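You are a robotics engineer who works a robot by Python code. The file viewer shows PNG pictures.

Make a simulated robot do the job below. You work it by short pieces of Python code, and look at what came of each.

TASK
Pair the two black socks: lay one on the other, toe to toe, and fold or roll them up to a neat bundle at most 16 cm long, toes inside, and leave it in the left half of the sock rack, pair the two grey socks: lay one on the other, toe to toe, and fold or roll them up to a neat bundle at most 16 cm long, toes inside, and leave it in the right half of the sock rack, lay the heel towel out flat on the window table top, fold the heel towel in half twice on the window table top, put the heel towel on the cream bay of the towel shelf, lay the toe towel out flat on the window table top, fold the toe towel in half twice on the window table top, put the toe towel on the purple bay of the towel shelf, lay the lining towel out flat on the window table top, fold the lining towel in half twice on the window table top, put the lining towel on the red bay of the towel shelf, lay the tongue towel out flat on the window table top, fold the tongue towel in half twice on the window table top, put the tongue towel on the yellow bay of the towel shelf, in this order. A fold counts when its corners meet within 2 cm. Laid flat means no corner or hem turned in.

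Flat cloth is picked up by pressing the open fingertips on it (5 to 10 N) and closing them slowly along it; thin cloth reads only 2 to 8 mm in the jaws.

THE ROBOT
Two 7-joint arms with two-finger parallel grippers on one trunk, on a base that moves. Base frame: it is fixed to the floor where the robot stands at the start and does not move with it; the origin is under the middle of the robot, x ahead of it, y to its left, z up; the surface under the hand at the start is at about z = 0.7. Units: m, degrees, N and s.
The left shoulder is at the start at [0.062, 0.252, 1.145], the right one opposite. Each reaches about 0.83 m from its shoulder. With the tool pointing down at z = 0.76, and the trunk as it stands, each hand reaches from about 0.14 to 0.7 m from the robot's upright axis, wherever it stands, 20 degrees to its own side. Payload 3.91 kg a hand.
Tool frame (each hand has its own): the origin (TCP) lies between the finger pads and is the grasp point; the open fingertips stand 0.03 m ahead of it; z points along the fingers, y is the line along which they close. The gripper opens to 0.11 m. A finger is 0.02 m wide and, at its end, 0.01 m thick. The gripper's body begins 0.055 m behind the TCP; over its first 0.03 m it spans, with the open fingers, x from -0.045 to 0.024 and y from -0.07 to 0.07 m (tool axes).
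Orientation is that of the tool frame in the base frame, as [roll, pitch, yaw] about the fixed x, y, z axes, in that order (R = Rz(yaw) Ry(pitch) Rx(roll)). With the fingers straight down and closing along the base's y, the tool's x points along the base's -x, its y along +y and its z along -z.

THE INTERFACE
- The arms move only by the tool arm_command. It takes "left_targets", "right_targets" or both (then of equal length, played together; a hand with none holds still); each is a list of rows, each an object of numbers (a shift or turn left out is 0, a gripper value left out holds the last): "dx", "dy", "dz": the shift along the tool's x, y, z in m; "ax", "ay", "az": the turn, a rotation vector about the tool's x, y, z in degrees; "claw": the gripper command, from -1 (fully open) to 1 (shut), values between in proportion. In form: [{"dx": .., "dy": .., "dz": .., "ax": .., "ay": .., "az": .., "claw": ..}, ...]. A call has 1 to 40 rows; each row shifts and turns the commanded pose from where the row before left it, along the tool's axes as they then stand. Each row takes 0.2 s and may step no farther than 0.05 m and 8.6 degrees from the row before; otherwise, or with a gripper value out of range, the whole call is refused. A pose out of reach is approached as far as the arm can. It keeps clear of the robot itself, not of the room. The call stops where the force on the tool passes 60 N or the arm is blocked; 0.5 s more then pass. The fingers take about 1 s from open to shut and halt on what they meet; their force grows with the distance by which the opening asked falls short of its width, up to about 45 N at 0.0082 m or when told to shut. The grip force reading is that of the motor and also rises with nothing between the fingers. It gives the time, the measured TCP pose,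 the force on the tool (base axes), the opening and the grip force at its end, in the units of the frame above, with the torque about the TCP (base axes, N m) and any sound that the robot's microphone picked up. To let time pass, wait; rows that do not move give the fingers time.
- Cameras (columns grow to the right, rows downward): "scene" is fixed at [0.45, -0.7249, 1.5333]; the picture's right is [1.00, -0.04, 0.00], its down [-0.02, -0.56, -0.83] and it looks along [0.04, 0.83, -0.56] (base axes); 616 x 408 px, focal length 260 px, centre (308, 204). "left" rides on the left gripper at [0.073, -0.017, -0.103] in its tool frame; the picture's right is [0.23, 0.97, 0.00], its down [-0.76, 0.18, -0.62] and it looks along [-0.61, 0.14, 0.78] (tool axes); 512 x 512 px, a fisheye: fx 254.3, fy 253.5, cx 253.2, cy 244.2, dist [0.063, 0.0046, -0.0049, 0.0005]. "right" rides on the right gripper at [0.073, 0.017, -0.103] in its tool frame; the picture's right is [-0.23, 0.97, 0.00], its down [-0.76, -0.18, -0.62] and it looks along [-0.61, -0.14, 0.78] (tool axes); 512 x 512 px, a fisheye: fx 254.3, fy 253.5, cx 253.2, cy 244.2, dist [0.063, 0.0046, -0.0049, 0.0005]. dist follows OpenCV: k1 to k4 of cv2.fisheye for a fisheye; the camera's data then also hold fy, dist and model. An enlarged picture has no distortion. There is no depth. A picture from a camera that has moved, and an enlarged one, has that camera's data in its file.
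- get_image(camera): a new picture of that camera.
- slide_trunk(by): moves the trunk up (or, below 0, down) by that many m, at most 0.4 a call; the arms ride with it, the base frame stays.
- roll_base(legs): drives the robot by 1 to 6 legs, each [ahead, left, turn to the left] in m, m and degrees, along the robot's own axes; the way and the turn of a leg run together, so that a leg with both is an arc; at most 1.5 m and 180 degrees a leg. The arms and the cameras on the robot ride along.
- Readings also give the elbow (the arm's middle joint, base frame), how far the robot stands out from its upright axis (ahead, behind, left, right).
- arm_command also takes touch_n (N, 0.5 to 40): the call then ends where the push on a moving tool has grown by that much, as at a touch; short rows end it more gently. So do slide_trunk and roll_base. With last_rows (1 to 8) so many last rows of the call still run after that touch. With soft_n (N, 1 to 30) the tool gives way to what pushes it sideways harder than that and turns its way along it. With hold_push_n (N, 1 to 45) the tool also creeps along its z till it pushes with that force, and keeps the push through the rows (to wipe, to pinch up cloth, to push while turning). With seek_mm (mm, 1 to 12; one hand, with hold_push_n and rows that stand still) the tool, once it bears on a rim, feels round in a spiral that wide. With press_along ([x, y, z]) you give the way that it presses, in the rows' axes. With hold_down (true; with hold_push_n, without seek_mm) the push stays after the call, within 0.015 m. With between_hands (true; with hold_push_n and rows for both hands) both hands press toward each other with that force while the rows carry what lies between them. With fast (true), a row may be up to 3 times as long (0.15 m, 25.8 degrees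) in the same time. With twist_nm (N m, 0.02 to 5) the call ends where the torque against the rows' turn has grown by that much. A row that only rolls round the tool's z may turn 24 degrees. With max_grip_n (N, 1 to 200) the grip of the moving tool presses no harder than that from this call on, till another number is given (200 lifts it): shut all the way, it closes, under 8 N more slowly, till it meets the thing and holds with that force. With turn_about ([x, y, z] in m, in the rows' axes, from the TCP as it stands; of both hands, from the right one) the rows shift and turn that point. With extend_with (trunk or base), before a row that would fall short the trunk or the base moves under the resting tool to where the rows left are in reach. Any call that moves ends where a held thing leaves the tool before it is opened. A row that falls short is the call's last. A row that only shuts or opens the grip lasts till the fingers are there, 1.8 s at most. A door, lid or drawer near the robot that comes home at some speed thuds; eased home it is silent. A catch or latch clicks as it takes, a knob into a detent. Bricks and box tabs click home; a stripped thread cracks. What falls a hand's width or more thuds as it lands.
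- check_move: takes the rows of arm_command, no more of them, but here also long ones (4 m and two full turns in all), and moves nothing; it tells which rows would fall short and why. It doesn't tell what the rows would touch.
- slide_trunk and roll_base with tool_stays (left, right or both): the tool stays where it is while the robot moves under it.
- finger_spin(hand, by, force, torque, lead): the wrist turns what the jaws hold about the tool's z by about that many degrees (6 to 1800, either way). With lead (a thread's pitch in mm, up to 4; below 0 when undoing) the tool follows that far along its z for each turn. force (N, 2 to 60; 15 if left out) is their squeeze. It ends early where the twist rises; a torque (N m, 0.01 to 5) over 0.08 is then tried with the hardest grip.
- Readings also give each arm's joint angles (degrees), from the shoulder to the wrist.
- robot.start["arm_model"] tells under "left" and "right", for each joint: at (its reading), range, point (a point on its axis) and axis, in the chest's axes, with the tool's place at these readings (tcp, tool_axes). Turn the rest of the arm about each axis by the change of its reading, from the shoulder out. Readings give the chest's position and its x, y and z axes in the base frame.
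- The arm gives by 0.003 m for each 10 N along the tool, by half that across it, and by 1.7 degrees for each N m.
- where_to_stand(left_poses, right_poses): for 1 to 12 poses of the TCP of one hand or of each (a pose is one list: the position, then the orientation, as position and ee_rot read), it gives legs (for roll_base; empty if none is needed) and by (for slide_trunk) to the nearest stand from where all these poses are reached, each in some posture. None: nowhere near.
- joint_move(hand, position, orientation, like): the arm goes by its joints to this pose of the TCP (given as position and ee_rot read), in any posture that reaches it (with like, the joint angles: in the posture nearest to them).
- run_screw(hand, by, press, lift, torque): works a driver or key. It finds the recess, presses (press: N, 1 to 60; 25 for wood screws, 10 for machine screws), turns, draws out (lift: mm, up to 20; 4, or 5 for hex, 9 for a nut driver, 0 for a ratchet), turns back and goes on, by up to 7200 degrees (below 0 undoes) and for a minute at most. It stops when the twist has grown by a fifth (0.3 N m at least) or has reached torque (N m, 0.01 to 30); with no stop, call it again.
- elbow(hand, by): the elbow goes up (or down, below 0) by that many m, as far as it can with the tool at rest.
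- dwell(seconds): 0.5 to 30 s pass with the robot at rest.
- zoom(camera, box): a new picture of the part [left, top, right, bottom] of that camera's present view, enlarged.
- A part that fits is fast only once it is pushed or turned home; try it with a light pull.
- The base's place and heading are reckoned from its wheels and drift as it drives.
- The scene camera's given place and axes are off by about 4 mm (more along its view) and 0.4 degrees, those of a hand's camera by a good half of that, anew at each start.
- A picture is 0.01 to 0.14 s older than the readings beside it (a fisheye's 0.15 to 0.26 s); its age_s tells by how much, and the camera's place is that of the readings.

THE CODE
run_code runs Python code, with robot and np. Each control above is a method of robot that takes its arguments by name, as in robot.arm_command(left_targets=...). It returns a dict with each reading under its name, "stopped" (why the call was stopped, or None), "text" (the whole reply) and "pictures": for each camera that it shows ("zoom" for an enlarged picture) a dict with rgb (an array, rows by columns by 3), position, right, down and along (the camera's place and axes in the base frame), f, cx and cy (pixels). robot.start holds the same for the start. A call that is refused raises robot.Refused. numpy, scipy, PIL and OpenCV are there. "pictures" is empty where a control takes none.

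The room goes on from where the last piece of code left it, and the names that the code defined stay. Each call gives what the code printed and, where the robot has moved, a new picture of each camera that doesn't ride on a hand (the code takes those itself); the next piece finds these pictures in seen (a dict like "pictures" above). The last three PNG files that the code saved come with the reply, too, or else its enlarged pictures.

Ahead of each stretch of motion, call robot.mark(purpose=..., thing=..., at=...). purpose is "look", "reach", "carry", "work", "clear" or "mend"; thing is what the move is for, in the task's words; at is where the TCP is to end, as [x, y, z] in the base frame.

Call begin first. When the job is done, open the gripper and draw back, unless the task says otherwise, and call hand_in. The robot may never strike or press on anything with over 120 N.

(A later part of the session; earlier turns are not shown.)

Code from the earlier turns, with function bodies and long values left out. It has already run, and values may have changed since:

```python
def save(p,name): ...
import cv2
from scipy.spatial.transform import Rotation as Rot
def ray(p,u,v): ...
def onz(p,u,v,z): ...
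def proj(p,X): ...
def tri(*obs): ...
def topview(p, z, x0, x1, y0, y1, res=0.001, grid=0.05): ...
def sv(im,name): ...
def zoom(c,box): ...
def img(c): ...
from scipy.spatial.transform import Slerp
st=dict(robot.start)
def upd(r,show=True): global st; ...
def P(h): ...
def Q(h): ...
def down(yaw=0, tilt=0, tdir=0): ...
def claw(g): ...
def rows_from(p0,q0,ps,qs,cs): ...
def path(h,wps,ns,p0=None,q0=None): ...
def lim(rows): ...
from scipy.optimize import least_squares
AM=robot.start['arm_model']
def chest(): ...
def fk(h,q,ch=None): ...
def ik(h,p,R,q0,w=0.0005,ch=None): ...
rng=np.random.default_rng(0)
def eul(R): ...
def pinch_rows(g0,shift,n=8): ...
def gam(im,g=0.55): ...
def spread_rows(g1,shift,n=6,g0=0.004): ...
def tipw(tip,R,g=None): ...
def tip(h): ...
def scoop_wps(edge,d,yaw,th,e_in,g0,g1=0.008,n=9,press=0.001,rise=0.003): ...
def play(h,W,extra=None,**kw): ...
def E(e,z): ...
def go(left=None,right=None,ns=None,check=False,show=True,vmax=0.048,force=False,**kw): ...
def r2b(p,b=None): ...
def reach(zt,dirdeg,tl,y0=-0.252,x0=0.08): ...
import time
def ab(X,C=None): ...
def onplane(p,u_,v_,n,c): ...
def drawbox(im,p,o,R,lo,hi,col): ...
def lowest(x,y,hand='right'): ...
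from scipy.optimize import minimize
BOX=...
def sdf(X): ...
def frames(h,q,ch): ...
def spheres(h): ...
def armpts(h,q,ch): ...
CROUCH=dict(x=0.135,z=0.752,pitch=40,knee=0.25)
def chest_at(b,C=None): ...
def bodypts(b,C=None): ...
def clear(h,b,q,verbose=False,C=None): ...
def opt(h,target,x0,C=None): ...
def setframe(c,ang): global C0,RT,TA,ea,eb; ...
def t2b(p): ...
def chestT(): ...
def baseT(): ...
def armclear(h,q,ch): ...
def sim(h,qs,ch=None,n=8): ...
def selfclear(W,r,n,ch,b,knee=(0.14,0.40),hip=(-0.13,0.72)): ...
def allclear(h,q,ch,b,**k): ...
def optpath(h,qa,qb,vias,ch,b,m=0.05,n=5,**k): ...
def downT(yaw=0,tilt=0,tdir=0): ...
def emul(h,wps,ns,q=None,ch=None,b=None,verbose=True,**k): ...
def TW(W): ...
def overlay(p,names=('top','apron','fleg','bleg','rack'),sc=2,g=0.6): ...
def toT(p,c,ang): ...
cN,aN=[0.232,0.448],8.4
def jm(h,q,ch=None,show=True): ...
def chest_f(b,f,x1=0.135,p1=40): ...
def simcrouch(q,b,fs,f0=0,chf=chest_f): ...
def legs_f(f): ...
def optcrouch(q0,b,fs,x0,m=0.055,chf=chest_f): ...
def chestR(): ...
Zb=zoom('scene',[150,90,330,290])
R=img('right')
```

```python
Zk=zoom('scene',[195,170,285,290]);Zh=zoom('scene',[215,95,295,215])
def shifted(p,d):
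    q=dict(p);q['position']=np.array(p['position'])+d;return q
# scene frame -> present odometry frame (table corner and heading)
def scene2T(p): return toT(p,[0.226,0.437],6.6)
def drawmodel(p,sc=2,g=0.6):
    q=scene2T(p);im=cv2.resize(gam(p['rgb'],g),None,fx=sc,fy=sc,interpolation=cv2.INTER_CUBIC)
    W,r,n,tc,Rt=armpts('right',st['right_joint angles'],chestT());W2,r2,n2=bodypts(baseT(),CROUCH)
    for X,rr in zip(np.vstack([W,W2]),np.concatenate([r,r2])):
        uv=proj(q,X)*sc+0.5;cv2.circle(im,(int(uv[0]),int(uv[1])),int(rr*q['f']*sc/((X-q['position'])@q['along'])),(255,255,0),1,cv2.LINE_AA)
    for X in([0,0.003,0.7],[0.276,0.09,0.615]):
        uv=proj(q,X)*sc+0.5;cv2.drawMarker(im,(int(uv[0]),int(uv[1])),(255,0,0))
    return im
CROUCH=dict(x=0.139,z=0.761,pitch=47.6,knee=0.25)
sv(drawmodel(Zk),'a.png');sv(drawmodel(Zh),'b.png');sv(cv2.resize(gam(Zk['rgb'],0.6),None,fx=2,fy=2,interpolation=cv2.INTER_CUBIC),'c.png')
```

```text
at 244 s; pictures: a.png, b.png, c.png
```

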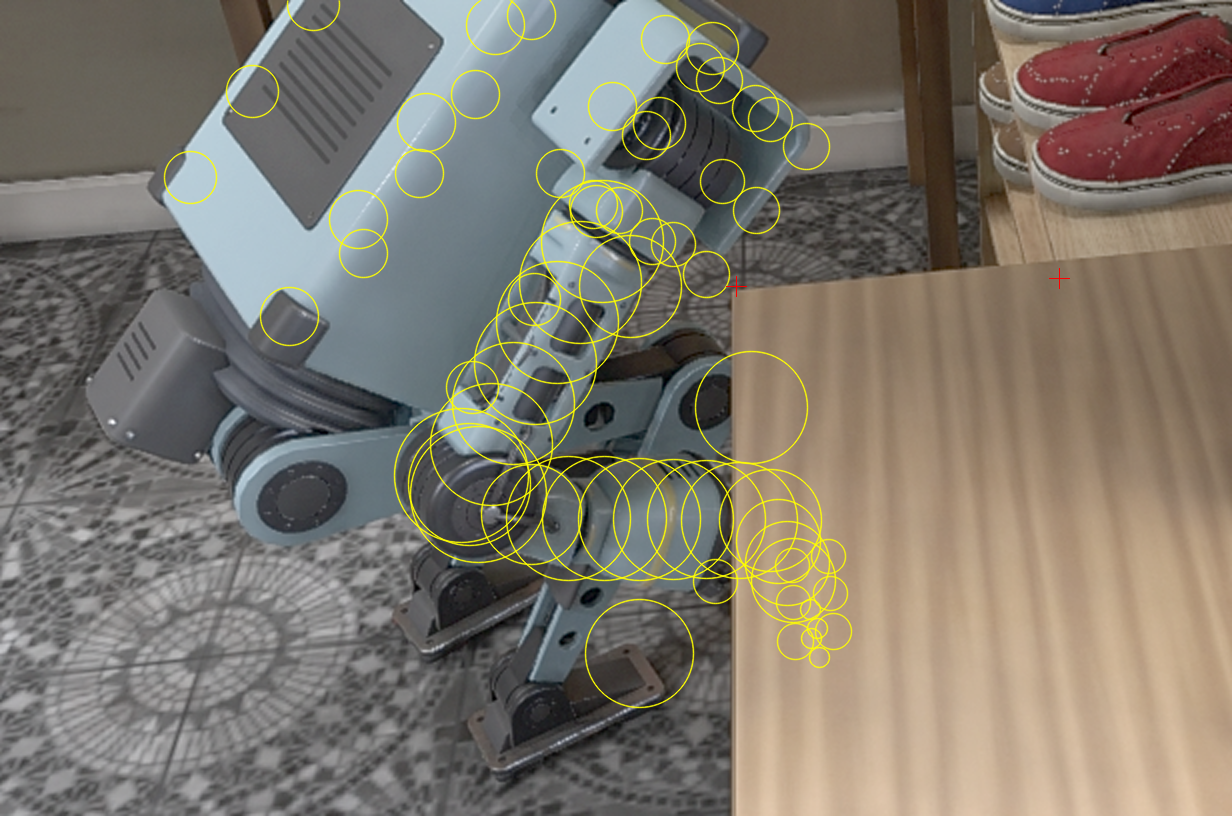

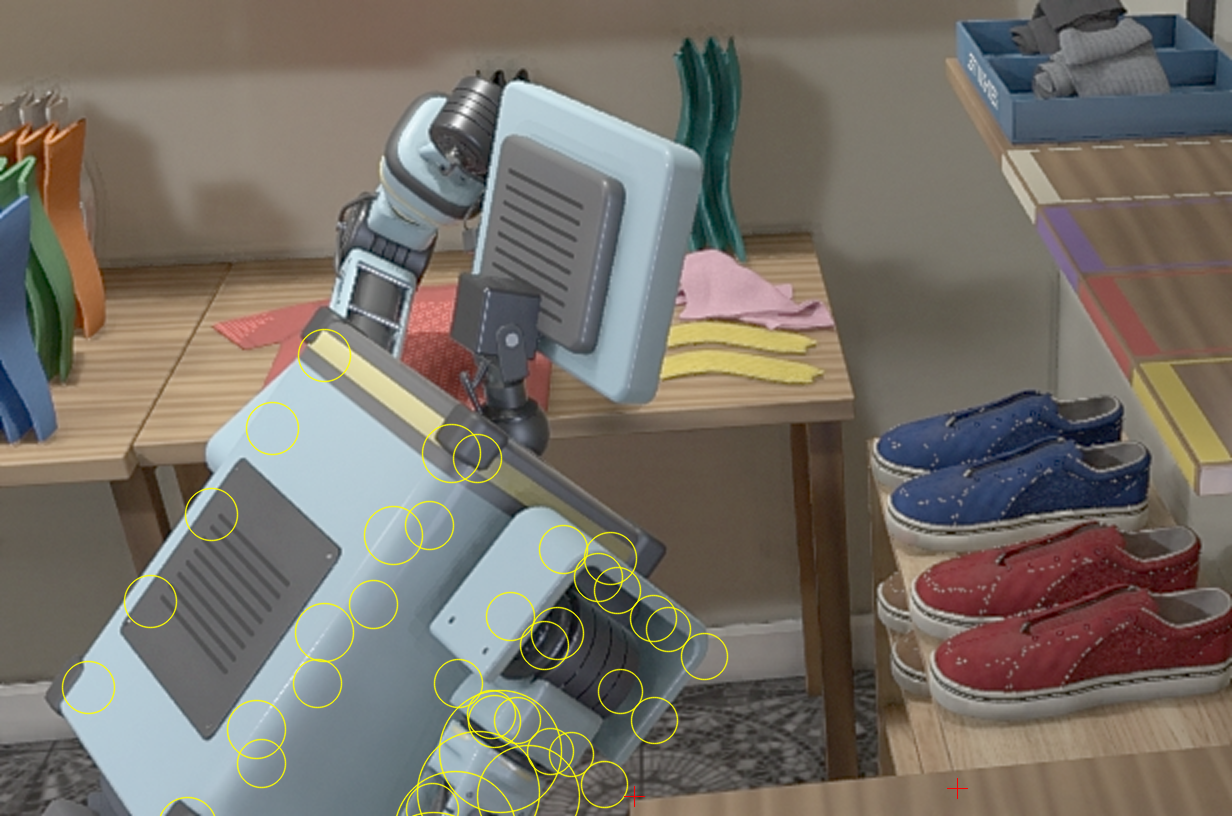

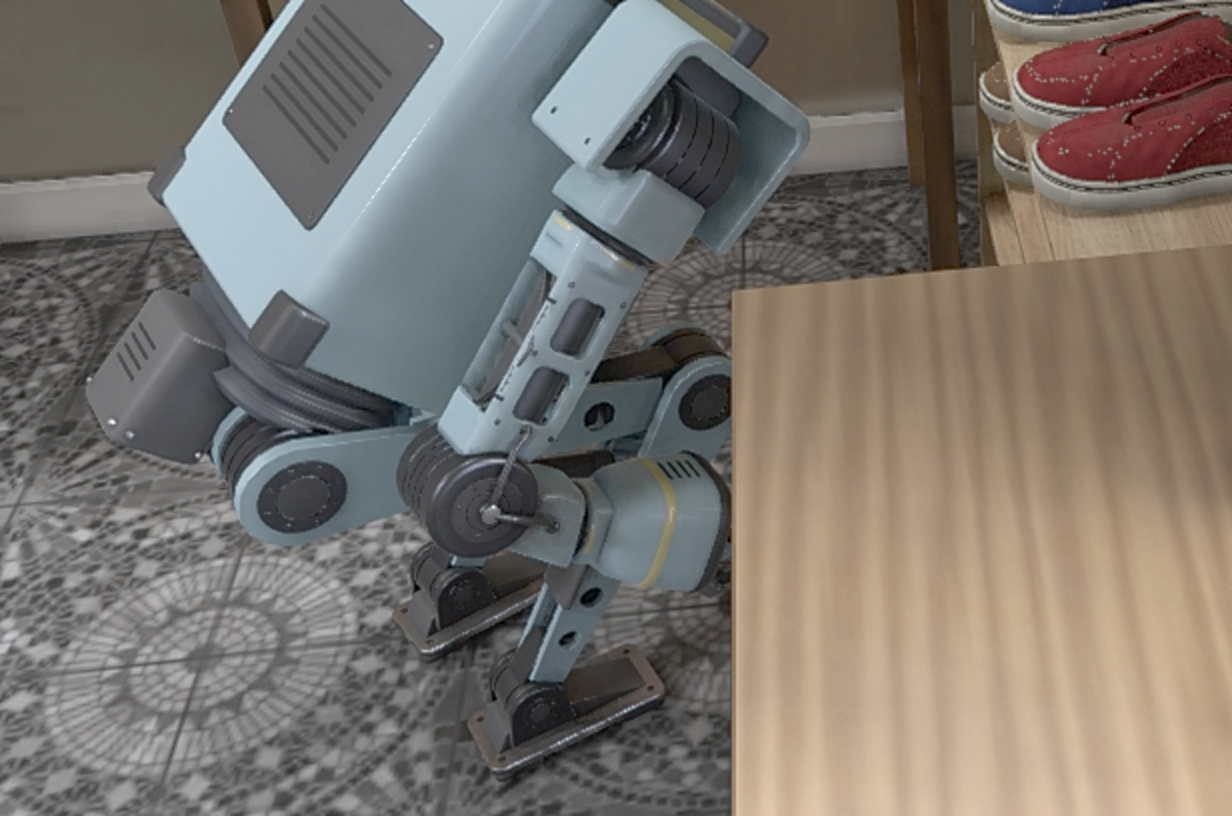

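```python
def onrobot(p,u_,v_,y):
    q=scene2T(p);o,d=ray(q,u_,v_);b=baseT();Rz=Rot.from_euler('z',b[2],degrees=True).as_matrix();o=Rz.T@(o-[b[0],b[1],0]);d=Rz.T@d
    return (o+d*(y-o[1])/d[1]).round(3)
print('head R top',onrobot(Zh,350,80,-0.15),'R bot',onrobot(Zh,327,200,-0.15),'L top',onrobot(Zh,255,42,0.15))
print('left knee',onrobot(Zk,352,200,0.10),'cowl front corner',onrobot(Zk,404,62,-0.30),'cowl low',onrobot(Zk,362,126,-0.30))
CROUCH=dict(x=0.139,z=0.758,pitch=47.7,knee=0.215)
_sp=spheres
def fixsp(h):
    J,X,r,n=_sp(h);r=r.copy()
    for i,x in enumerate(n):
        if x=='upper': r[i]=0.048
        if x=='fore' and r[i]>0.055: r[i]=0.061
        if x=='cowl': r[i]=0.014
    return J,X,r,n
SP={h:fixsp(h) for h in AM}
def opt2(target,x0,fixb=None,yaw=None,C=None,tiltmax=42):
    h='right';rg=np.array(AM[h]['range'])
    def un(x): return (fixb if fixb is not None else [x[0],x[1],x[2]*100]),x[3:10]*100
    def cons(x):
        b,q=un(x);D,tc,Rt=clear(h,b,q,C=C);return np.concatenate([D.min(1)-x[10],[-Rt[2,2]-np.cos(np.radians(tiltmax))]])
    def eq(x):
        b,q=un(x);W,r,n,tc,Rt=armpts(h,q,chest_at(b,C));e=list(tc+0.03*Rt[:,2]-target)+[0.1*Rt[2,1]]
        if yaw is not None: e.append(0.1*(Rt[:,1]@[np.cos(np.radians(yaw)),np.sin(np.radians(yaw)),0]))
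        return np.array(e)
    bd=[(-1,1),(-1,1),(-2,2)]+[((a+3)/100,(b-3)/100) for a,b in rg]+[(-0.2,0.1)];bd[6]=(0.14,1.4)
    s=minimize(lambda x:-x[10],x0,method='SLSQP',constraints=[dict(type='ineq',fun=cons),dict(type='eq',fun=eq)],bounds=bd,options=dict(maxiter=150))
    return s.x,np.abs(eq(s.x)).max(),s.x[10]
SOL={}
for tg in([0.512,-0.135,0.004],[0.525,-0.125,0.004],[0.535,-0.14,0.004]):
  for yaw in(None,-10,-35):
    x,e,c=opt2(np.array(tg),np.array([-0.1,0.274,0.3,0.45,0.27,0.08,0.25,0.07,-0.05,0.7,0.0]),yaw=yaw)
    print(tg,yaw,round(e,4),round(c,3),x[:2].round(3),(x[2:10]*100).round(0));D,tc,Rt=clear('right',[x[0],x[1],x[2]*100],x[3:10]*100,True);print('   z',Rt[:,2].round(2),'x',Rt[:,0].round(2));SOL[(tg[0],yaw)]=x
```

```text
head R top [ 0.385 -0.15   1.1  ] R bot [ 0.317 -0.15   0.9  ] L top [0.358 0.15  1.11 ]
left knee [0.302 0.1   0.157] cowl front corner [ 0.264 -0.3    0.746] cowl low [ 0.17  -0.3    0.651]
[0.512, -0.135, 0.004] None 0.0 0.017 [-0.052  0.304] [  18.   56.   23.   37.   18. -116.   23.  106.]
[('cowl/shoes', 0.017), ('cowl/top', 0.017), ('upper/apron', 0.017), ('upper/rack', 0.017), ('body/bleg', 0.017), ('knee/rack', 0.017), ('cowl/fleg', 0.022), ('elbow/rack', 0.022), ('chest/shoes', 0.025), ('upper/top', 0.026), ('cowl/apron', 0.032), ('fore/bleg', 0.032), ('wrist/bleg', 0.044)]
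   z [ 0.47 -0.03 -0.88] x [-0.88  0.05 -0.47]
[0.512, -0.135, 0.004] -10 0.0001 0.011 [-0.104  0.234] [ 36.  46.  34. -16.  14. -36.  11. 106.]
[('body/bleg', 0.011), ('cowl/top', 0.012), ('upper/apron', 0.012), ('upper/rack', 0.012), ('cowl/shoes', 0.018), ('upper/top', 0.022), ('fore/bleg', 0.023), ('cowl/fleg', 0.025), ('cowl/apron', 0.027), ('elbow/rack', 0.032), ('wrist/bleg', 0.036), ('cowl/rack', 0.042)]
   z [ 0.45 -0.08 -0.89] x [-0.88  0.15 -0.46]
[0.512, -0.135, 0.004] -35 0.0 -0.007 [-0.08   0.289] [30. 45. 27.  9. 23. -5. -7. 66.]
[('elbow/rack', -0.007), ('fore/bleg', -0.007), ('body/bleg', -0.007), ('upper/rack', -0.004), ('wrist/bleg', -0.003), ('cowl/shoes', -0.001), ('cam/bleg', 0.025), ('upper/shoes', 0.032), ('knee/rack', 0.036), ('cowl/rack', 0.04), ('cowl/top', 0.041), ('finger/bleg', 0.041), ('upper/apron', 0.044), ('chest/shoes', 0.044), ('fore/rack', 0.045)]
   z [ 0.44 -0.31 -0.84] x [-0.69  0.48 -0.54]
[0.525, -0.125, 0.004] None 0.0 0.012 [-0.047  0.298] [  18.   58.   23.   36.   17. -125.   26.  109.]
[('cowl/shoes', 0.012), ('cowl/top', 0.012), ('upper/apron', 0.012), ('upper/rack', 0.012), ('body/bleg', 0.012), ('knee/rack', 0.012), ('fore/bleg', 0.019), ('cowl/fleg', 0.021), ('upper/top', 0.021), ('chest/shoes', 0.021), ('elbow/rack', 0.025), ('cowl/apron', 0.026), ('wrist/bleg', 0.04)]
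   z [ 0.42  0.02 -0.91] x [-0.91 -0.03 -0.42]
[0.525, -0.125, 0.004] -10 0.0 0.002 [-0.102  0.211] [ 41.  49.  43. -74.  22.  54.   8.  74.]
[('upper/apron', 0.002), ('upper/rack', 0.002), ('fore/bleg', 0.002), ('body/bleg', 0.002), ('cowl/shoes', 0.004), ('upper/top', 0.011), ('cowl/top', 0.012), ('wrist/bleg', 0.025), ('cowl/apron', 0.027), ('upper/shoes', 0.038), ('cowl/fleg', 0.041), ('cam/bleg', 0.043), ('cowl/rack', 0.044), ('elbow/rack', 0.045), ('finger/bleg', 0.045)]
   z [ 0.39 -0.07 -0.92] x [-0.9   0.16 -0.4 ]
[0.525, -0.125, 0.004] -35 0.0 -0.017 [-0.068  0.28 ] [ 15.  59.  11.  32.  25. -52.  -9.  67.]
[('wrist/bleg', -0.017), ('body/bleg', -0.017), ('fore/bleg', -0.015), ('cowl/fleg', -0.01), ('elbow/rack', -0.008), ('cowl/top', -0.007), ('cowl/apron', 0.001), ('upper/top', 0.014), ('cam/bleg', 0.016), ('upper/apron', 0.019), ('upper/rack', 0.021), ('fore/rack', 0.024), ('finger/bleg', 0.029), ('upper/fleg', 0.032), ('knee/rack', 0.035), ('chest/shoes', 0.04), ('body/wall', 0.049), ('cam/floor', 0.049)]
   z [ 0.49 -0.34 -0.8 ] x [-0.66  0.46 -0.6 ]
[0.535, -0.14, 0.004] None 0.0 0.01 [-0.06   0.277] [ 24.  53.  29. -13.  14.  -6.   9.  62.]
[('cowl/shoes', 0.01), ('cowl/top', 0.01), ('upper/apron', 0.01), ('upper/rack', 0.01), ('body/bleg', 0.01), ('fore/bleg', 0.016), ('upper/top', 0.017), ('knee/rack', 0.019), ('cowl/apron', 0.025), ('cowl/fleg', 0.026), ('elbow/rack', 0.026), ('chest/shoes', 0.028), ('wrist/bleg', 0.029), ('cam/bleg', 0.046), ('cowl/rack', 0.049)]
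   z [ 0.55 -0.14 -0.82] x [-0.79  0.21 -0.57]
[0.535, -0.14, 0.004] -10 0.0 0.009 [-0.062  0.27 ] [ 26.  51.  28.   9.  16. -78.  13. 111.]
[('cowl/shoes', 0.009), ('cowl/top', 0.009), ('upper/apron', 0.009), ('upper/rack', 0.009), ('fore/bleg', 0.016), ('body/bleg', 0.016), ('upper/top', 0.018), ('knee/rack', 0.019), ('cowl/apron', 0.024), ('cowl/fleg', 0.028), ('elbow/rack', 0.028), ('chest/shoes', 0.028), ('wrist/bleg', 0.037), ('cowl/rack', 0.047), ('upper/shoes', 0.048)]
   z [ 0.48 -0.09 -0.87] x [-0.86  0.15 -0.49]
[0.535, -0.14, 0.004] -35 0.0 -0.017 [-0.019  0.27 ] [ 19.  44.  28. -15.  42.  -7. -22.  81.]
[('cowl/top', -0.017), ('upper/apron', -0.017), ('fore/bleg', -0.017), ('knee/rack', -0.017), ('upper/top', -0.015), ('wrist/bleg', -0.002), ('cam/bleg', -0.001), ('cowl/apron', -0.0), ('body/bleg', 0.008), ('chest/shoes', 0.008), ('cowl/fleg', 0.023), ('cowl/shoes', 0.024), ('body/wall', 0.029), ('upper/rack', 0.035), ('cowl/rack', 0.038), ('finger/wall', 0.049)]
   z [ 0.41 -0.29 -0.86] x [-0.71  0.5  -0.5 ]
at 244 s; pictures: none, as the robot has not moved
```

```python
_bp=bodypts
def bodypts(b,C=None):
    W,r,n=_bp(b,C);Rz=Rot.from_euler('z',b[2],degrees=True).as_matrix()
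    H=np.array([[0.37,-0.135,1.085],[0.37,0.135,1.085],[0.31,-0.135,0.91]])@Rz.T+[b[0],b[1],0]
    return np.vstack([W,H]),np.concatenate([r,[0.025]*3]),n+['head']*3
BOX['shoes']=([0.285,0.135,0.6],[0.56,0.74,0.675]);BOX['shoes2']=([0.36,0.135,0.6],[0.56,0.74,0.725])
BL=np.array([b[0] for b in BOX.values()]);BH=np.array([b[1] for b in BOX.values()]);BN=list(BOX)
tg=np.array([0.518,-0.13,0.004]);res=[]
for i in range(10):
    x0=np.array([-0.085,0.27,0.28,0.5,0.28,rng.uniform(-0.3,0.4),0.18,rng.uniform(-0.6,0.3),0.08,0.7,0.0]);x0[9]=0.55-x0[7]-x0[5]*0.3
    x,e,c=opt2(tg,x0)
    if e<1e-3: res.append((c,x))
res.sort(key=lambda t:-t[0])
for c,x in res[:5]:
    print(round(c,3),x[:2].round(3),(x[2:10]*100).round(0));D,tc,Rt=clear('right',[x[0],x[1],x[2]*100],x[3:10]*100,True);print('   z',Rt[:,2].round(2),'x',Rt[:,0].round(2))
```

```text
0.012 [-0.079  0.26 ] [ 30.  47.  29.  15.  18. -82.  18. 109.]
[('cowl/top', 0.012), ('upper/apron', 0.012), ('upper/rack', 0.012), ('body/bleg', 0.012), ('head/shelf', 0.012), ('cowl/shoes', 0.024), ('upper/top', 0.024), ('fore/bleg', 0.026), ('cowl/fleg', 0.027), ('cowl/apron', 0.028), ('elbow/rack', 0.029), ('head/srack', 0.029), ('knee/rack', 0.035), ('wrist/bleg', 0.04), ('cowl/rack', 0.041)]
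   z [ 0.46 -0.02 -0.89] x [-0.89  0.04 -0.46]
0.012 [-0.079  0.26 ] [ 30.  47.  29.  15.  18. -82.  18. 109.]
[('cowl/top', 0.012), ('upper/apron', 0.012), ('upper/rack', 0.012), ('body/bleg', 0.012), ('head/shelf', 0.012), ('cowl/shoes', 0.024), ('upper/top', 0.024), ('fore/bleg', 0.026), ('cowl/fleg', 0.027), ('cowl/apron', 0.028), ('elbow/rack', 0.028), ('head/srack', 0.029), ('knee/rack', 0.035), ('wrist/bleg', 0.04), ('cowl/rack', 0.041)]
   z [ 0.46 -0.02 -0.89] x [-0.89  0.04 -0.46]
0.012 [-0.079  0.26 ] [ 30.  47.  29.  15.  18. -82.  18. 109.]
[('cowl/top', 0.012), ('upper/apron', 0.012), ('upper/rack', 0.012), ('body/bleg', 0.012), ('head/shelf', 0.012), ('cowl/shoes', 0.024), ('upper/top', 0.024), ('fore/bleg', 0.026), ('cowl/fleg', 0.027), ('cowl/apron', 0.028), ('elbow/rack', 0.029), ('head/srack', 0.029), ('knee/rack', 0.035), ('wrist/bleg', 0.04), ('cowl/rack', 0.041)]
   z [ 0.46 -0.02 -0.89] x [-0.89  0.04 -0.46]
0.012 [-0.079  0.26 ] [ 30.  47.  29.  15.  18. -82.  18. 109.]
[('cowl/top', 0.012), ('upper/apron', 0.012), ('upper/rack', 0.012), ('body/bleg', 0.012), ('head/shelf', 0.012), ('cowl/shoes', 0.024), ('upper/top', 0.024), ('fore/bleg', 0.026), ('cowl/fleg', 0.027), ('cowl/apron', 0.028), ('elbow/rack', 0.029), ('head/srack', 0.029), ('knee/rack', 0.035), ('wrist/bleg', 0.04), ('cowl/rack', 0.041)]
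   z [ 0.46 -0.02 -0.89] x [-0.89  0.04 -0.46]
0.012 [-0.079  0.26 ] [ 30.  47.  29.  15.  18. -82.  18. 109.]
[('cowl/top', 0.012), ('upper/apron', 0.012), ('upper/rack', 0.012), ('body/bleg', 0.012), ('head/shelf', 0.012), ('cowl/shoes', 0.024), ('upper/top', 0.024), ('fore/bleg', 0.026), ('cowl/fleg', 0.027), ('cowl/apron', 0.028), ('elbow/rack', 0.029), ('head/srack', 0.029), ('knee/rack', 0.035), ('wrist/bleg', 0.04), ('cowl/rack', 0.041)]
   z [ 0.46 -0.02 -0.89] x [-0.89  0.04 -0.46]
at 244 s; pictures: none, as the robot has not moved
```

```python
xF=res[0][1];qF=xF[3:10]*100;B0=np.array(baseT());B2=np.array([-0.082,0.262,29.4])
q0=np.array(st['right_joint angles'])
LC=dict(knee=(0.215,0.33),hip=(-0.15,0.40))
def cl(q,b): 
    return allclear('right',q,chest_at(b),b,**LC)[0]
def stages(x):
    qA,qB,B1=x[:7],x[7:14],np.array([x[14]/500,x[15]/500,29.4])
    return [(q0,qA,B0,B0),(qA,qA,B0,B1),(qA,qB,B1,B1),(qB,qB,B1,B2),(qB,qF,B2,B2)]
def fn(x):
    out=[]
    for k,(qa,qb,ba,bb) in enumerate(stages(x)):
        out.append((qb-qa)*0.002)
        for s in np.linspace(0,1,6)[1:]:
            c=cl(qa+(qb-qa)*s,ba+(bb-ba)*s);out.append(np.maximum(0,0.04-c)**1.5*150)
    return np.concatenate(out)
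rg=np.array(AM['right']['range']).copy();rg[3,0]=10
lo=np.concatenate([rg[:,0]+4,rg[:,0]+4,[-0.3*500,0.2*500]]);hi=np.concatenate([rg[:,1]-4,rg[:,1]-4,[-0.1*500,0.34*500]])
best=[]
for init in([40,15,0,40,-40,-20,80, 42,28,10,25,-70,5,100,-0.18*500,0.28*500],[30,12,10,60,-30,-40,70, 40,25,20,35,-60,-10,95,-0.16*500,0.28*500]):
    s=least_squares(fn,np.array(init,float),bounds=(lo,hi),diff_step=2e-3,max_nfev=40);best.append((s.cost,s.x))
    print(s.cost,s.x[:14].round(0),s.x[14:]/500)
    for qa,qb,ba,bb in stages(s.x):
        print('  ',[armclear('right',qa+(qb-qa)*t,chest_at(ba+(bb-ba)*t))[:2] for t in(0.25,0.5,0.75,1)],armclear('right',qb,chest_at(bb))[2].round(2),round(cl(qb,bb).min(),3))
```

```text
10.480199507032602 [  42.    4.  -15.   17.  -90. -111.   86.   47.   25.   57.   14.  -76.
  -54.  141.] [-0.13540864  0.28870571]
   [(0.049, 'body/fleg'), (0.046, 'body/floor'), (0.033, 'finger/fleg'), (0.013, 'finger/fleg')] [0.09 0.02 0.18] 0.013
   [(0.017, 'finger/fleg'), (0.012, 'cam/fleg'), (0.008, 'cam/fleg'), (0.003, 'body/rack')] [0.27 0.01 0.18] 0.003
   [(0.015, 'fore/rack'), (0.013, 'fore/fleg'), (0.016, 'elbow/fleg'), (0.022, 'elbow/fleg')] [ 0.25 -0.29  0.11] 0.022
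   [(0.021, 'elbow/rack'), (0.022, 'elbow/rack'), (0.019, 'cowl/top'), (0.012, 'cowl/top')] [ 0.3  -0.31  0.11] 0.012
   [(0.012, 'cowl/top'), (0.012, 'cowl/top'), (0.012, 'cowl/top'), (0.011, 'upper/apron')] [ 0.5  -0.13  0.03] 0.011
7.151759713573431 [  30.    5.  -13.   30. -108. -111.   72.   40.   19.   27.   18.  -62.
  -85.  168.] [-0.11942907  0.33999999]
   [(0.043, 'body/fleg'), (0.044, 'body/fleg'), (0.037, 'finger/fleg'), (0.015, 'finger/fleg')] [0.07 0.03 0.19] 0.015
   [(0.024, 'finger/fleg'), (0.021, 'cam/fleg'), (0.018, 'cam/fleg'), (0.02, 'finger/rack')] [0.26 0.06 0.19] 0.02
   [(0.017, 'cam/fleg'), (0.024, 'fore/fleg'), (0.016, 'fore/fleg'), (0.021, 'fore/fleg')] [ 0.2  -0.2   0.17] 0.021
   [(0.022, 'fore/fleg'), (0.019, 'elbow/rack'), (0.021, 'elbow/rack'), (0.008, 'cowl/top')] [ 0.23 -0.28  0.17] 0.008
   [(0.009, 'cowl/top'), (0.01, 'cowl/top'), (0.011, 'cowl/top'), (0.011, 'upper/apron')] [ 0.5  -0.13  0.03] 0.011
at 244 s; pictures: none, as the robot has not moved
```

```python
def mkstages(x,K):
    qs=[q0]+[x[7*i:7*i+7] for i in range(K)]+[qF];bs=[B0]+[np.array([x[7*K+2*i]/500,x[7*K+2*i+1]/500,29.4]) for i in range(K-1)]+[B2]
    S=[]
    for i in range(K): S+=[(qs[i],qs[i+1],bs[i],bs[i]),(qs[i+1],qs[i+1],bs[i],bs[i+1])]
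    return S+[(qs[K],qF,B2,B2)]
def runopt(x0,K,nf=40):
    def fn(x):
        out=[]
        for k,(qa,qb,ba,bb) in enumerate(mkstages(x,K)):
            out.append((qb-qa)*0.003);out.append((bb-ba)[:2]*1.0)
            for s in np.linspace(0,1,7 if k==0 else 4)[1:]:
                c=cl(qa+(qb-qa)*s,ba+(bb-ba)*s);out.append(np.maximum(0,0.032-c)**1.5*250)
        return np.concatenate(out)
    lo=np.concatenate([np.tile(rg[:,0]+4,K),np.tile([-0.32*500,0.2*500],K-1)]);hi=np.concatenate([np.tile(rg[:,1]-4,K),np.tile([-0.05*500,0.33*500],K-1)])
    return least_squares(fn,np.clip(x0,lo+0.1,hi-0.1),bounds=(lo,hi),diff_step=2e-3,max_nfev=nf)
def report(x,K):
    for qa,qb,ba,bb in mkstages(x,K):
        cs=[armclear('right',qa+(qb-qa)*t,chest_at(ba+(bb-ba)*t))[:2] for t in np.linspace(0.1,1,10)];a=armclear('right',qb,chest_at(bb))
        print('arm ' if (ba==bb).all() else 'base',qb.round(0),bb[:2].round(3),min(cs),'all',round(min(cl(qa+(qb-qa)*t,ba+(bb-ba)*t).min() for t in np.linspace(0.1,1,10)),3),'tcp',a[2].round(2),'z',a[3][:,2].round(2))
K=4;t=time.time()
bs=[B0,np.array([-0.235,0.32,29.4]),np.array([-0.17,0.31,29.4]),np.array([-0.12,0.29,29.4])]
tps=[[0.12,0.08,0.09],[0.235,0.0,0.08],[0.33,-0.09,0.07],[0.41,-0.15,0.07]]
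qi=[]
for b_,tp_ in zip(bs,tps):
    q,e=ik('right',np.array(tp_),down(-20,40,-40),[40,18,20,25,-60,-10,90],ch=chest_at(b_));qi.append(q);print(q,e)
x0=np.concatenate(qi+[b_[:2]*500 for b_ in bs[1:]])
s=runopt(x0,K,30);print(s.cost,time.time()-t);report(s.x,K);xS=s.x
```

```text
[ 16.3  -5.2  13.1  84.6 -50.5 -40.1  72.3] 0.0
[ 17.1   9.1  13.6  76.4 -38.1 -35.2  73.6] 0.0
[ 20.   19.8  12.5  63.3 -32.3 -27.   77.6] 0.0
[ 24.3  26.1   9.8  53.7 -28.3 -22.1  79. ] 0.0
3.069606417321727 30.576786518096924
arm  [  9.   3.   2.  79. -37. -32.  55.] [-0.311  0.303] (0.039, 'body/fleg') all 0.031 tcp [0.03 0.09 0.04] z [ 0.39 -0.21 -0.9 ]
base [  9.   3.   2.  79. -37. -32.  55.] [-0.129  0.325] (0.038, 'elbow/fleg') all 0.031 tcp [0.22 0.11 0.04] z [ 0.39 -0.21 -0.9 ]
arm  [ 20.   3.   4.  51. -84. -59.  94.] [-0.129  0.325] (0.028, 'body/fleg') all 0.027 tcp [ 0.22 -0.02  0.06] z [ 0.52 -0.73 -0.44]
base [ 20.   3.   4.  51. -84. -59.  94.] [-0.124  0.33 ] (0.029, 'body/fleg') all 0.027 tcp [ 0.23 -0.01  0.06] z [ 0.52 -0.73 -0.44]
arm  [ 42.   1.  77.  39. -35. -24.  78.] [-0.124  0.33 ] (0.018, 'fore/rack') all 0.018 tcp [ 0.22 -0.08 -0.01] z [-0.02 -0.45 -0.89]
base [ 42.   1.  77.  39. -35. -24.  78.] [-0.099  0.295] (0.026, 'fore/fleg') all 0.026 tcp [ 0.25 -0.12 -0.01] z [-0.02 -0.45 -0.89]
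arm  [ 39.  19.  27.  23. -57. -26.  91.] [-0.099  0.295] (0.014, 'elbow/fleg') all 0.014 tcp [ 0.34 -0.19  0.02] z [ 0.19 -0.66 -0.72]
base [ 39.  19.  27.  23. -57. -26.  91.] [-0.082  0.262] (0.008, 'cowl/top') all 0.008 tcp [ 0.36 -0.22  0.02] z [ 0.19 -0.66 -0.72]
arm  [ 47.  29.  15.  18. -82.  18. 109.] [-0.082  0.262] (0.008, 'cowl/top') all 0.008 tcp [ 0.5  -0.13  0.03] z [ 0.46 -0.03 -0.89]
at 244 s; pictures: none, as the robot has not moved
```

```python
def cl(q,b,floor=True):
    c,tc,Rt=allclear('right',q,chest_at(b),b,**LC)
    return np.concatenate([c,[(tc[2]+0.03*Rt[2,2]-0.02) if floor else 1]])
def runopt(x0,K,nf=40):
    def fn(x):
        out=[];S=mkstages(x,K)
        for k,(qa,qb,ba,bb) in enumerate(S):
            out.append((qb-qa)*0.002);out.append((bb-ba)[:2]*1.0)
            for s in np.linspace(0,1,6 if k%2==0 or k==1 else 3)[1:]:
                c=cl(qa+(qb-qa)*s,ba+(bb-ba)*s,k<len(S)-1);out.append(np.maximum(0,0.034-c)**2*2500)
        return np.concatenate(out)
    lo=np.concatenate([np.tile(rg[:,0]+4,K),np.tile([-0.32*500,0.2*500],K-1)]);hi=np.concatenate([np.tile(rg[:,1]-4,K),np.tile([-0.05*500,0.325*500],K-1)])
    return least_squares(fn,np.clip(x0,lo+0.1,hi-0.1),bounds=(lo,hi),diff_step=2e-3,max_nfev=nf)
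B2=np.array([-0.081,0.264,29.4])
x,e,c=opt2(tg,xF,fixb=list(B2));qF=x[3:10]*100;print(c,qF.round(0))
K=4;t=time.time()
x0=np.array([8,3,2,86,-37,-40,55, 20,3,4,55,-84,-65,94, 38,4,50,45,-50,-45,85, 42,20,27,25,-60,-30,91]+[-0.129*500,0.322*500,-0.122*500,0.322*500,-0.099*500,0.295*500],float)
s=runopt(x0,K,40);print(s.cost,time.time()-t);report(s.x,K);xS=s.x
```

```text
0.010909194985476102 [ 49.  32.  -4.  16. -64.  15. 110.]
10.951524785006278 58.32185935974121
arm  [  9.   5.  -1.  86. -44. -53.  56.] [-0.311  0.303] (0.034, 'body/fleg') all 0.034 tcp [0.04 0.05 0.08] z [ 0.36 -0.48 -0.8 ]
base [  9.   5.  -1.  86. -44. -53.  56.] [-0.137  0.324] (0.03, 'body/fleg') all 0.03 tcp [0.22 0.07 0.08] z [ 0.36 -0.48 -0.8 ]
arm  [  23.    4.   -3.   39. -110.  -68.  112.] [-0.137  0.324] (0.025, 'cam/floor') all 0.025 tcp [0.23 0.03 0.07] z [ 0.82 -0.51 -0.26]
base [  23.    4.   -3.   39. -110.  -68.  112.] [-0.101  0.324] (0.024, 'cam/fleg') all 0.024 tcp [0.27 0.03 0.07] z [ 0.82 -0.51 -0.26]
arm  [ 41.   4.  75.  33. -86. -56. 109.] [-0.101  0.324] (0.001, 'body/rack') all 0.001 tcp [ 0.15 -0.17  0.08] z [-0.44 -0.82 -0.38]
base [ 41.   4.  75.  33. -86. -56. 109.] [-0.095  0.31 ] (0.024, 'fore/fleg') all 0.024 tcp [ 0.16 -0.18  0.08] z [-0.44 -0.82 -0.38]
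arm  [ 38.  19.  22.  20. -82. -47.  84.] [-0.095  0.31 ] (0.021, 'elbow/fleg') all 0.021 tcp [ 0.32 -0.22  0.08] z [ 0.25 -0.89 -0.37]
base [ 38.  19.  22.  20. -82. -47.  84.] [-0.081  0.264] (0.009, 'cowl/top') all 0.009 tcp [ 0.34 -0.26  0.08] z [ 0.25 -0.89 -0.37]
arm  [ 49.  32.  -4.  16. -64.  15. 110.] [-0.081  0.264] (0.01, 'cowl/top') all -0.021 tcp [ 0.5  -0.13  0.03] z [ 0.45 -0.04 -0.89]
at 244 s; pictures: none, as the robot has not moved
```

```python
def mkstages(x,K):
    qs=[x[7*i:7*i+7] for i in range(K)];B1=np.array([x[7*K]/500,x[7*K+1]/500,29.4])
    S=[(q0,qs[0],B0,B0),(qs[0],qs[0],B0,B1)]+[(qs[i],qs[i+1],B1,B1) for i in range(K-1)]+[(qs[-1],qs[-1],B1,B2),(qs[-1],qF,B2,B2)]
    return S
def runopt(x0,K,nf=40):
    def fn(x):
        out=[];S=mkstages(x,K)
        for k,(qa,qb,ba,bb) in enumerate(S):
            out.append((qb-qa)*0.004);out.append((bb-ba)[:2]*1.0)
            for s in np.linspace(0,1,7 if k<len(S)-2 else 3)[1:]:
                c=cl(qa+(qb-qa)*s,ba+(bb-ba)*s,k<len(S)-1);out.append(np.maximum(0,0.032-c)**2*2500)
        return np.concatenate(out)
    lo=np.concatenate([np.tile(rg[:,0]+4,K),[-0.32*500,0.2*500]]);hi=np.concatenate([np.tile(rg[:,1]-4,K),[-0.05*500,0.325*500]])
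    return least_squares(fn,np.clip(x0,lo+0.1,hi-0.1),bounds=(lo,hi),diff_step=2e-3,max_nfev=nf)
K=4;t=time.time();B1=np.array([-0.115,0.31,29.4]);ch1=chest_at(B1)
qi=[np.array([8,3,2,86,-37,-40,55.])]
for tp_,tl,like in(([0.215,0.01,0.085],58,[20,3,4,55,-84,-65,94]),([0.27,-0.10,0.09],62,[33,8,15,35,-90,-55,100]),([0.35,-0.19,0.075],52,[40,20,20,22,-80,-35,90])):
    q,e=ik('right',np.array(tp_),down(-58,tl,-58),like,ch=ch1);qi.append(q);print(q,e,armclear('right',q,ch1)[:2])
s=runopt(np.concatenate(qi+[B1[:2]*500]),K,45);print(s.cost,time.time()-t);report(s.x,K);xS=s.x
```

```text
[ 12.4  -3.9   7.9  70.3 -77.7 -56.9 138.4] 0.0 (0.016, 'body/fleg')
[ 16.8   2.3  21.8  62.4 -81.7 -45.2 139.7] 0.0 (-0.012, 'fore/fleg')
[ 27.7  12.9  36.6  47.2 -69.  -23.3 122.2] 0.0 (-0.035, 'fore/fleg')
4.5754388223120905 36.65976548194885
arm  [ -2.   5.  -2.  87. -83. -32.  86.] [-0.311  0.303] (0.033, 'body/fleg') all 0.03 tcp [0.02 0.07 0.11] z [ 0.69 -0.19 -0.7 ]
base [ -2.   5.  -2.  87. -83. -32.  86.] [-0.103  0.325] (0.027, 'body/fleg') all 0.027 tcp [0.23 0.09 0.11] z [ 0.69 -0.19 -0.7 ]
arm  [  11.    1.    6.   58. -120.  -72.  162.] [-0.103  0.325] (0.027, 'elbow/fleg') all 0.025 tcp [0.26 0.01 0.15] z [ 0.86 -0.51 -0.04]
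arm  [  38.    4.   20.   14. -112.  -99.  163.] [-0.103  0.325] (0.024, 'elbow/fleg') all 0.024 tcp [ 0.25 -0.05  0.16] z [ 0.5  -0.81  0.31]
arm  [ 39.  19.  16.  17. -91. -63. 133.] [-0.103  0.325] (0.02, 'fore/fleg') all 0.02 tcp [ 0.33 -0.2   0.13] z [ 0.38 -0.92 -0.09]
base [ 39.  19.  16.  17. -91. -63. 133.] [-0.081  0.264] (0.01, 'cowl/top') all 0.01 tcp [ 0.36 -0.26  0.13] z [ 0.38 -0.92 -0.09]
arm  [ 49.  32.  -4.  16. -64.  15. 110.] [-0.081  0.264] (0.01, 'cowl/top') all -0.019 tcp [ 0.5  -0.13  0.03] z [ 0.45 -0.04 -0.89]
at 244 s; pictures: none, as the robot has not moved
```

```python
L=img('left');sv(overlay(L,names=('far','shoes','shoes2','shelf','rack'))[:700],'a.png')
S=mkstages(xS,K);B1=S[1][3]
for b_ in(B0,B1,B2):
    W,r_,n,tc,Rt=armpts('left',st['left_joint angles'],chest_at(b_));D=sdf(W)-r_[:,None];o={}
    for i,x in enumerate(n):
        for j,y in enumerate(BN):
            if D[i,j]<0.09: o[x+'/'+y]=min(o.get(x+'/'+y,1),round(float(D[i,j]),3))
    print(b_.round(3),o);clear('right',b_,S[0][1],True)
```

```text
[-0.311  0.303 29.4  ] {'cowl/far': 0.066, 'upper/far': 0.053}
[]
[-0.103  0.325 29.4  ] {'cowl/far': 0.045, 'upper/far': 0.045}
[('fore/fleg', 0.031), ('finger/rack', 0.034), ('head/shelf', 0.036), ('elbow/fleg', 0.038), ('body/rack', 0.045), ('upper/fleg', 0.048), ('cowl/shoes', 0.049), ('head/srack', 0.049)]
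[-0.081  0.264 29.4  ] {'upper/far': 0.068}
[('fore/fleg', -0.033), ('upper/fleg', -0.014), ('upper/top', 0.011), ('elbow/fleg', 0.011), ('head/shelf', 0.014), ('upper/apron', 0.015), ('cam/fleg', 0.015), ('cowl/top', 0.023), ('wrist/fleg', 0.025), ('head/srack', 0.03), ('finger/rack', 0.035), ('knee/rack', 0.037), ('body/rack', 0.039), ('cowl/apron', 0.045), ('cowl/shoes', 0.049), ('cowl/fleg', 0.049)]
at 244 s; pictures: a.png
```

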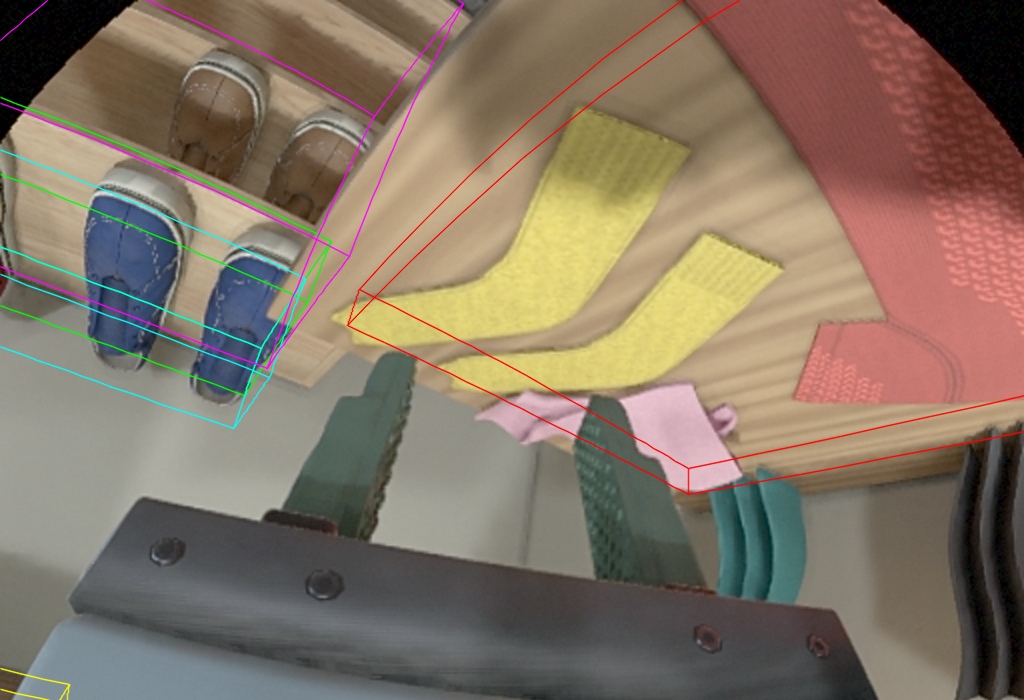

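```python
Af=zoom('left',[110,60,230,190]);Zf=zoom('scene',[262,130,310,170]);save(Af,'a.png');save(Zf,'b.png');sv(gam(zoom('scene',[195,105,255,175])['rgb'],0.7),'c.png')
```

```text
at 244 s; pictures: a.png, b.png, c.png
```

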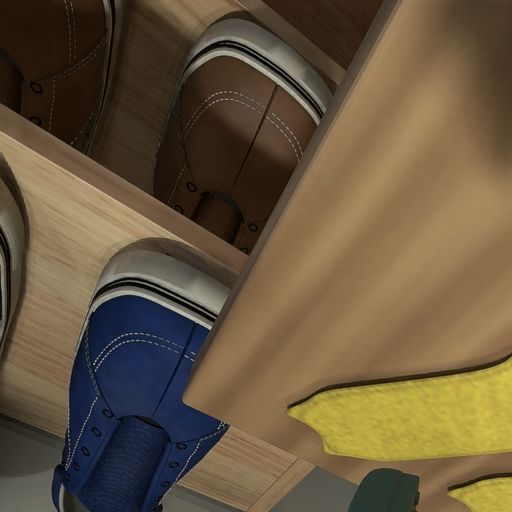

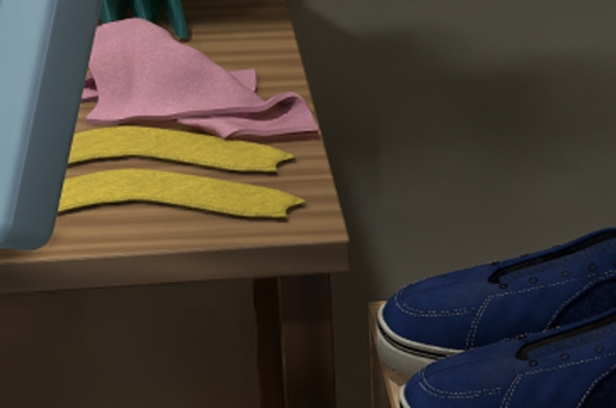

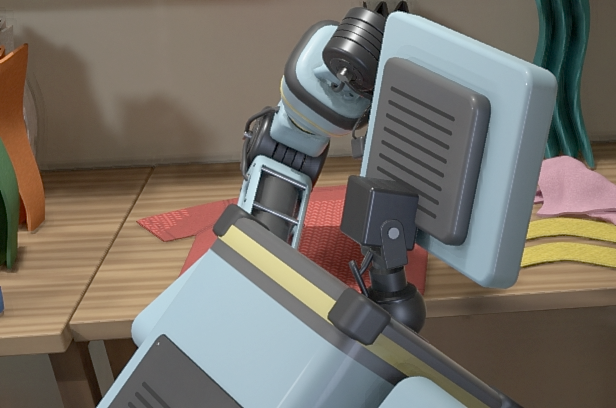

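```python
Aft=toT(Af,cN,aN);Zft=scene2T(Zf)
X,e=tri((Aft,183,401),(Zft,348,240));print(X,e)
print('edge',onz(Aft,402,0,X[2]),onz(Aft,300,185,X[2]),'scene edge',onz(Zft,0,265,X[2]))
print('blue toe',tri((Aft,160,252),(Zft,378,335)))
```

```text
[0.2502 0.7087 0.7267] [0.0011, 0.0011]
edge [0.01252536 0.70783932 0.7267    ] [0.08369208 0.70771125 0.7267    ] scene edge [-0.01077608  0.705758    0.7267    ]
blue toe (array([0.263 , 0.6803, 0.6522]), [0.0095, 0.0095])
at 244 s; pictures: none, as the robot has not moved
```

```python
BOX['far']=([-1.4,0.707,0.69],[0.252,1.3,0.728]);BL=np.array([b[0] for b in BOX.values()]);BH=np.array([b[1] for b in BOX.values()])
def lclear(q,ch,thr=0.06):
    W,r_,n,tc,Rt=armpts('left',q,ch);D=sdf(W)-r_[:,None];o={}
    for i,x in enumerate(n):
        for j,y in enumerate(BN):
            if D[i,j]<thr: o[x+'/'+y]=min(o.get(x+'/'+y,1),round(float(D[i,j]),3))
    return o
print('now',lclear(st['left_joint angles'],chestT()))
for b_ in(B1,B2): print(b_.round(3),lclear(st['left_joint angles'],chest_at(b_)))
a,b,pts=fk('left',st['left_joint angles'],chestT());print(pts.round(3))
print(st['left_position'],st['left_force'],st['left_moment'],st['chest axes'])
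```

```text
now {'cowl/far': -0.0, 'upper/far': 0.003}
[-0.103  0.325 29.4  ] {'cowl/far': -0.025, 'upper/far': -0.003}
[-0.081  0.264 29.4  ] {'cowl/far': 0.035, 'upper/far': 0.016}
[[-0.266  0.533  0.746]
 [-0.3    0.594  0.746]
 [-0.293  0.689  0.776]
 [-0.261  0.902  0.87 ]
 [-0.209  0.85   0.942]
 [-0.119  0.698  1.053]
 [-0.092  0.713  1.008]]
[0.0981, 1.1871, 0.8964] [-0.3, -0.2, -0.2] [0.0, 0.02, -0.01] [[0.5314, 0.4143, -0.7389], [-0.6149, 0.7886, 0.0], [0.5827, 0.4544, 0.6738]]
at 244 s; pictures: none, as the robot has not moved
```

```python
qL=np.array(st['left_joint angles']);ch=chestT();pL,RL,_=fk('left',qL,ch);print(pL)
for d,tl in(([0.08,0.0,0.08],55),([0.12,0.02,0.12],60),([0.14,0.03,0.17],70)):
    q=qL.copy()
    Rg_=down(29,tl,29);sl=Slerp([0,1],Rot.concatenate([RL,Rg_]))
    for s_ in np.linspace(0,1,8)[1:]: q,e=ik('left',pL+np.array(d)*s_,sl(s_),q,w=0.002,ch=ch)
    print(d,tl,q,e,lclear(q,ch),lclear(q,chest_at([-0.105,0.285,29.4])),lclear(q,chest_at(B2)),fk('left',q,ch)[2][3].round(2))
```

```text
[-0.02484252  0.75070652  0.89644471]
[0.08, 0.0, 0.08] 55 [ 170.    42.9  -60.1  111.1 -100.7  108.2 -118.2] 0.0 {'cowl/far': -0.001, 'upper/far': 0.014} {'cowl/far': 0.014, 'upper/far': 0.018} {'cowl/far': 0.035, 'upper/far': 0.03} [-0.22  0.88  0.9 ]
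[0.12, 0.02, 0.12] 60 [ 170.    38.6  -60.5  100.9 -109.1  104.1 -125.9] 0.0 {'cowl/far': -0.001, 'upper/far': 0.017} {'cowl/far': 0.014, 'upper/far': 0.022} {'cowl/far': 0.035, 'upper/far': 0.035, 'body/shelf': 0.052} [-0.2   0.87  0.91]
[0.14, 0.03, 0.17] 70 [ 170.    35.5  -58.2   95.4 -119.    99.  -131.2] 0.0 {'cowl/far': -0.001, 'upper/far': 0.02} {'cowl/far': 0.014, 'upper/far': 0.025} {'cowl/far': 0.035, 'upper/far': 0.038, 'body/shelf': 0.048, 'body/srack': 0.06} [-0.18  0.86  0.91]
at 244 s; pictures: none, as the robot has not moved
```

```python
robot.mark(purpose='mend',thing='heel towel',at=[float(x) for x in P('right')])
r=upd(robot.roll_base(legs=[[-0.0113,-0.020,0]]),False);print(np.round(baseT(),4),r['stopped'],chestR())
pL,RL,_=fk('left',st['left_joint angles'],chestT())
r=go(left=TW([(pL+[0.08,0.01,0.10],down(29,57,29))]),ns=[5])
print(lclear(st['left_joint angles'],chestT()),armclear('right',st['right_joint angles'],chestT())[:2],chestR(),st['trunk travel left (down, up)'])
```

```text
[-0.3137  0.2768 29.6   ] None (array([ 0.144, -0.002,  0.76 ]), array([ 0. , 47.6, -0. ]))
t 246.8 stopped: None
  left [0.1791, 1.1853, 0.9964] [-179.9, 56.9, -142.5] F [-0.3, 0.3, -0.7] gap 0.0501 gf 0.0 q [169.7, 42.0, -57.6, 108.0, -103.2, 109.1, -121.7] el [-0.1036, 1.2647, 0.8975]
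  right [0.2467, 0.5412, 0.1572] [179.5, 10.1, -171.6] F [-0.2, 0.0, 0.3] gap 0.0454 gf 0.1 q [-3.1, 4.6, 7.4, 112.3, 5.4, -52.8, 26.1] el [-0.0107, 0.4041, 0.5142]
{'cowl/far': 0.021, 'upper/far': 0.025} (0.026, 'body/fleg') (array([ 0.144, -0.002,  0.76 ]), array([-0. , 47.6, -0.1])) [-0.006, 0.509]
at 247 s; pictures: scene
```

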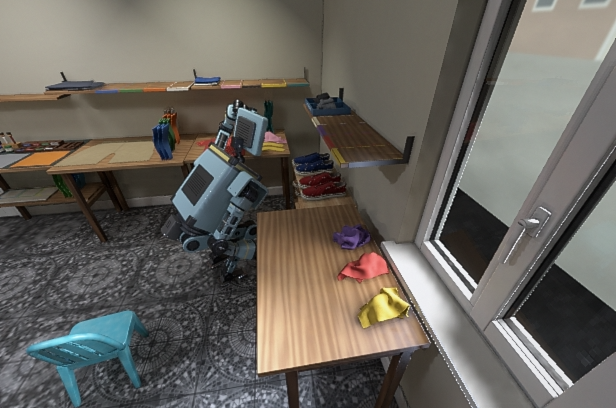

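```python
CROUCH=dict(x=0.142,z=0.758,pitch=47.7,knee=0.215)
qL=np.array(st['left_joint angles']);WL_,rL_,nL_,_,_=armpts('left',qL,chest_at([0,0,0]))
_bp2=bodypts
def bodypts(b,C=None):
    W,r,n=_bp2(b,C);Rz=Rot.from_euler('z',b[2],degrees=True).as_matrix()
    return np.vstack([W,WL_@Rz.T+[b[0],b[1],0]]),np.concatenate([r,rL_]),n+['L'+x for x in nL_]
def bclear(b):
    W,r,n=bodypts(b);D=sdf(W)-r[:,None];D[:,BN.index('floor')]=1;return D.min(1)
x,e,c=opt2(tg,xF);xF=x;B2=np.array([x[0],x[1],x[2]*100]);qF=x[3:10]*100;print(c,B2,qF.round(0));clear('right',B2,qF,True)
q0=np.array(st['right_joint angles']);B0=np.array(baseT())
def mkstages(x,K):
    qs=[x[7*i:7*i+7] for i in range(K)];B1=np.array([x[7*K]/500,x[7*K+1]/500,x[7*K+2]/2])
    return [(q0,qs[0],B0,B0),(qs[0],qs[0],B0,B1)]+[(qs[i],qs[i+1],B1,B1) for i in range(K-1)]+[(qs[-1],qs[-1],B1,B2),(qs[-1],qF,B2,B2)]
def runopt(x0,K,nf=40):
    def fn(x):
        out=[];S=mkstages(x,K)
        for k,(qa,qb,ba,bb) in enumerate(S):
            out.append((qb-qa)*0.004);out.append((bb-ba)*[1,1,0.01])
            for s in np.linspace(0,1,7 if k<len(S)-2 else 3)[1:]:
                c=cl(qa+(qb-qa)*s,ba+(bb-ba)*s,k<len(S)-1);out.append(np.maximum(0,0.03-c)**2*2500)
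        out.append(np.maximum(0,0.024-bclear(S[1][3]))**2*15000)
        return np.concatenate(out)
    lo=np.concatenate([np.tile(rg[:,0]+4,K),[-0.32*500,0.2*500,20]]);hi=np.concatenate([np.tile(rg[:,1]-4,K),[-0.05*500,0.325*500,90]])
    return least_squares(fn,np.clip(x0,lo+0.1,hi-0.1),bounds=(lo,hi),diff_step=2e-3,max_nfev=nf)
t=time.time();x0=np.concatenate([xS[:28],[-0.095*500,0.285*500,60]])
s=runopt(x0,K,45);print(s.cost,time.time()-t);report(s.x,K);xS2=s.x;print(mkstages(xS2,K)[1][3],bclear(mkstages(xS2,K)[1][3]).min())
```

```text
0.012603502079076479 [-0.07966394  0.26032756 29.58319877] [ 47.  29.  16.  18. -83.  18. 108.]
[('cowl/top', 0.013), ('upper/apron', 0.013), ('upper/rack', 0.013), ('body/bleg', 0.013), ('head/shelf', 0.013), ('upper/top', 0.024), ('cowl/shoes', 0.025), ('cowl/fleg', 0.027), ('fore/bleg', 0.027), ('cowl/apron', 0.028), ('elbow/rack', 0.029), ('head/srack', 0.029), ('Lupper/far', 0.031), ('knee/rack', 0.036), ('Lcowl/far', 0.037), ('wrist/bleg', 0.04), ('cowl/rack', 0.041)]
2.998106245707236 80.10080003738403
arm  [  2.   3.  -0.  90. -43. -39.  73.] [-0.314  0.277] (0.026, 'body/fleg') all 0.026 tcp [0.02 0.05 0.09] z [ 0.43 -0.28 -0.86]
base [  2.   3.  -0.  90. -43. -39.  73.] [-0.184  0.272] (0.025, 'body/fleg') all 0.025 tcp [0.19 0.13 0.09] z [ 0.48 -0.17 -0.86]
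arm  [ 17.   1.  13.  54. -95. -59. 129.] [-0.184  0.272] (0.024, 'body/fleg') all 0.024 tcp [ 0.24 -0.01  0.09] z [ 0.72 -0.61 -0.33]
arm  [  40.    5.   37.   14. -116.  -92.  146.] [-0.184  0.272] (0.021, 'body/rack') all 0.021 tcp [ 0.25 -0.05  0.15] z [ 0.54 -0.81  0.24]
arm  [  40.   18.   44.   14. -102.  -48.  123.] [-0.184  0.272] (0.02, 'fore/fleg') all 0.02 tcp [ 0.32 -0.17  0.09] z [ 0.37 -0.87 -0.31]
base [  40.   18.   44.   14. -102.  -48.  123.] [-0.08  0.26] (0.009, 'cowl/top') all 0.009 tcp [ 0.31 -0.29  0.09] z [ 0.16 -0.94 -0.31]
arm  [ 47.  29.  16.  18. -83.  18. 108.] [-0.08  0.26] (0.009, 'cowl/top') all -0.018 tcp [ 0.5  -0.13  0.03] z [ 0.46 -0.02 -0.89]
[-0.18355383  0.27166754 43.15335131] 0.021418442263911777
at 247 s; pictures: none, as the robot has not moved
```

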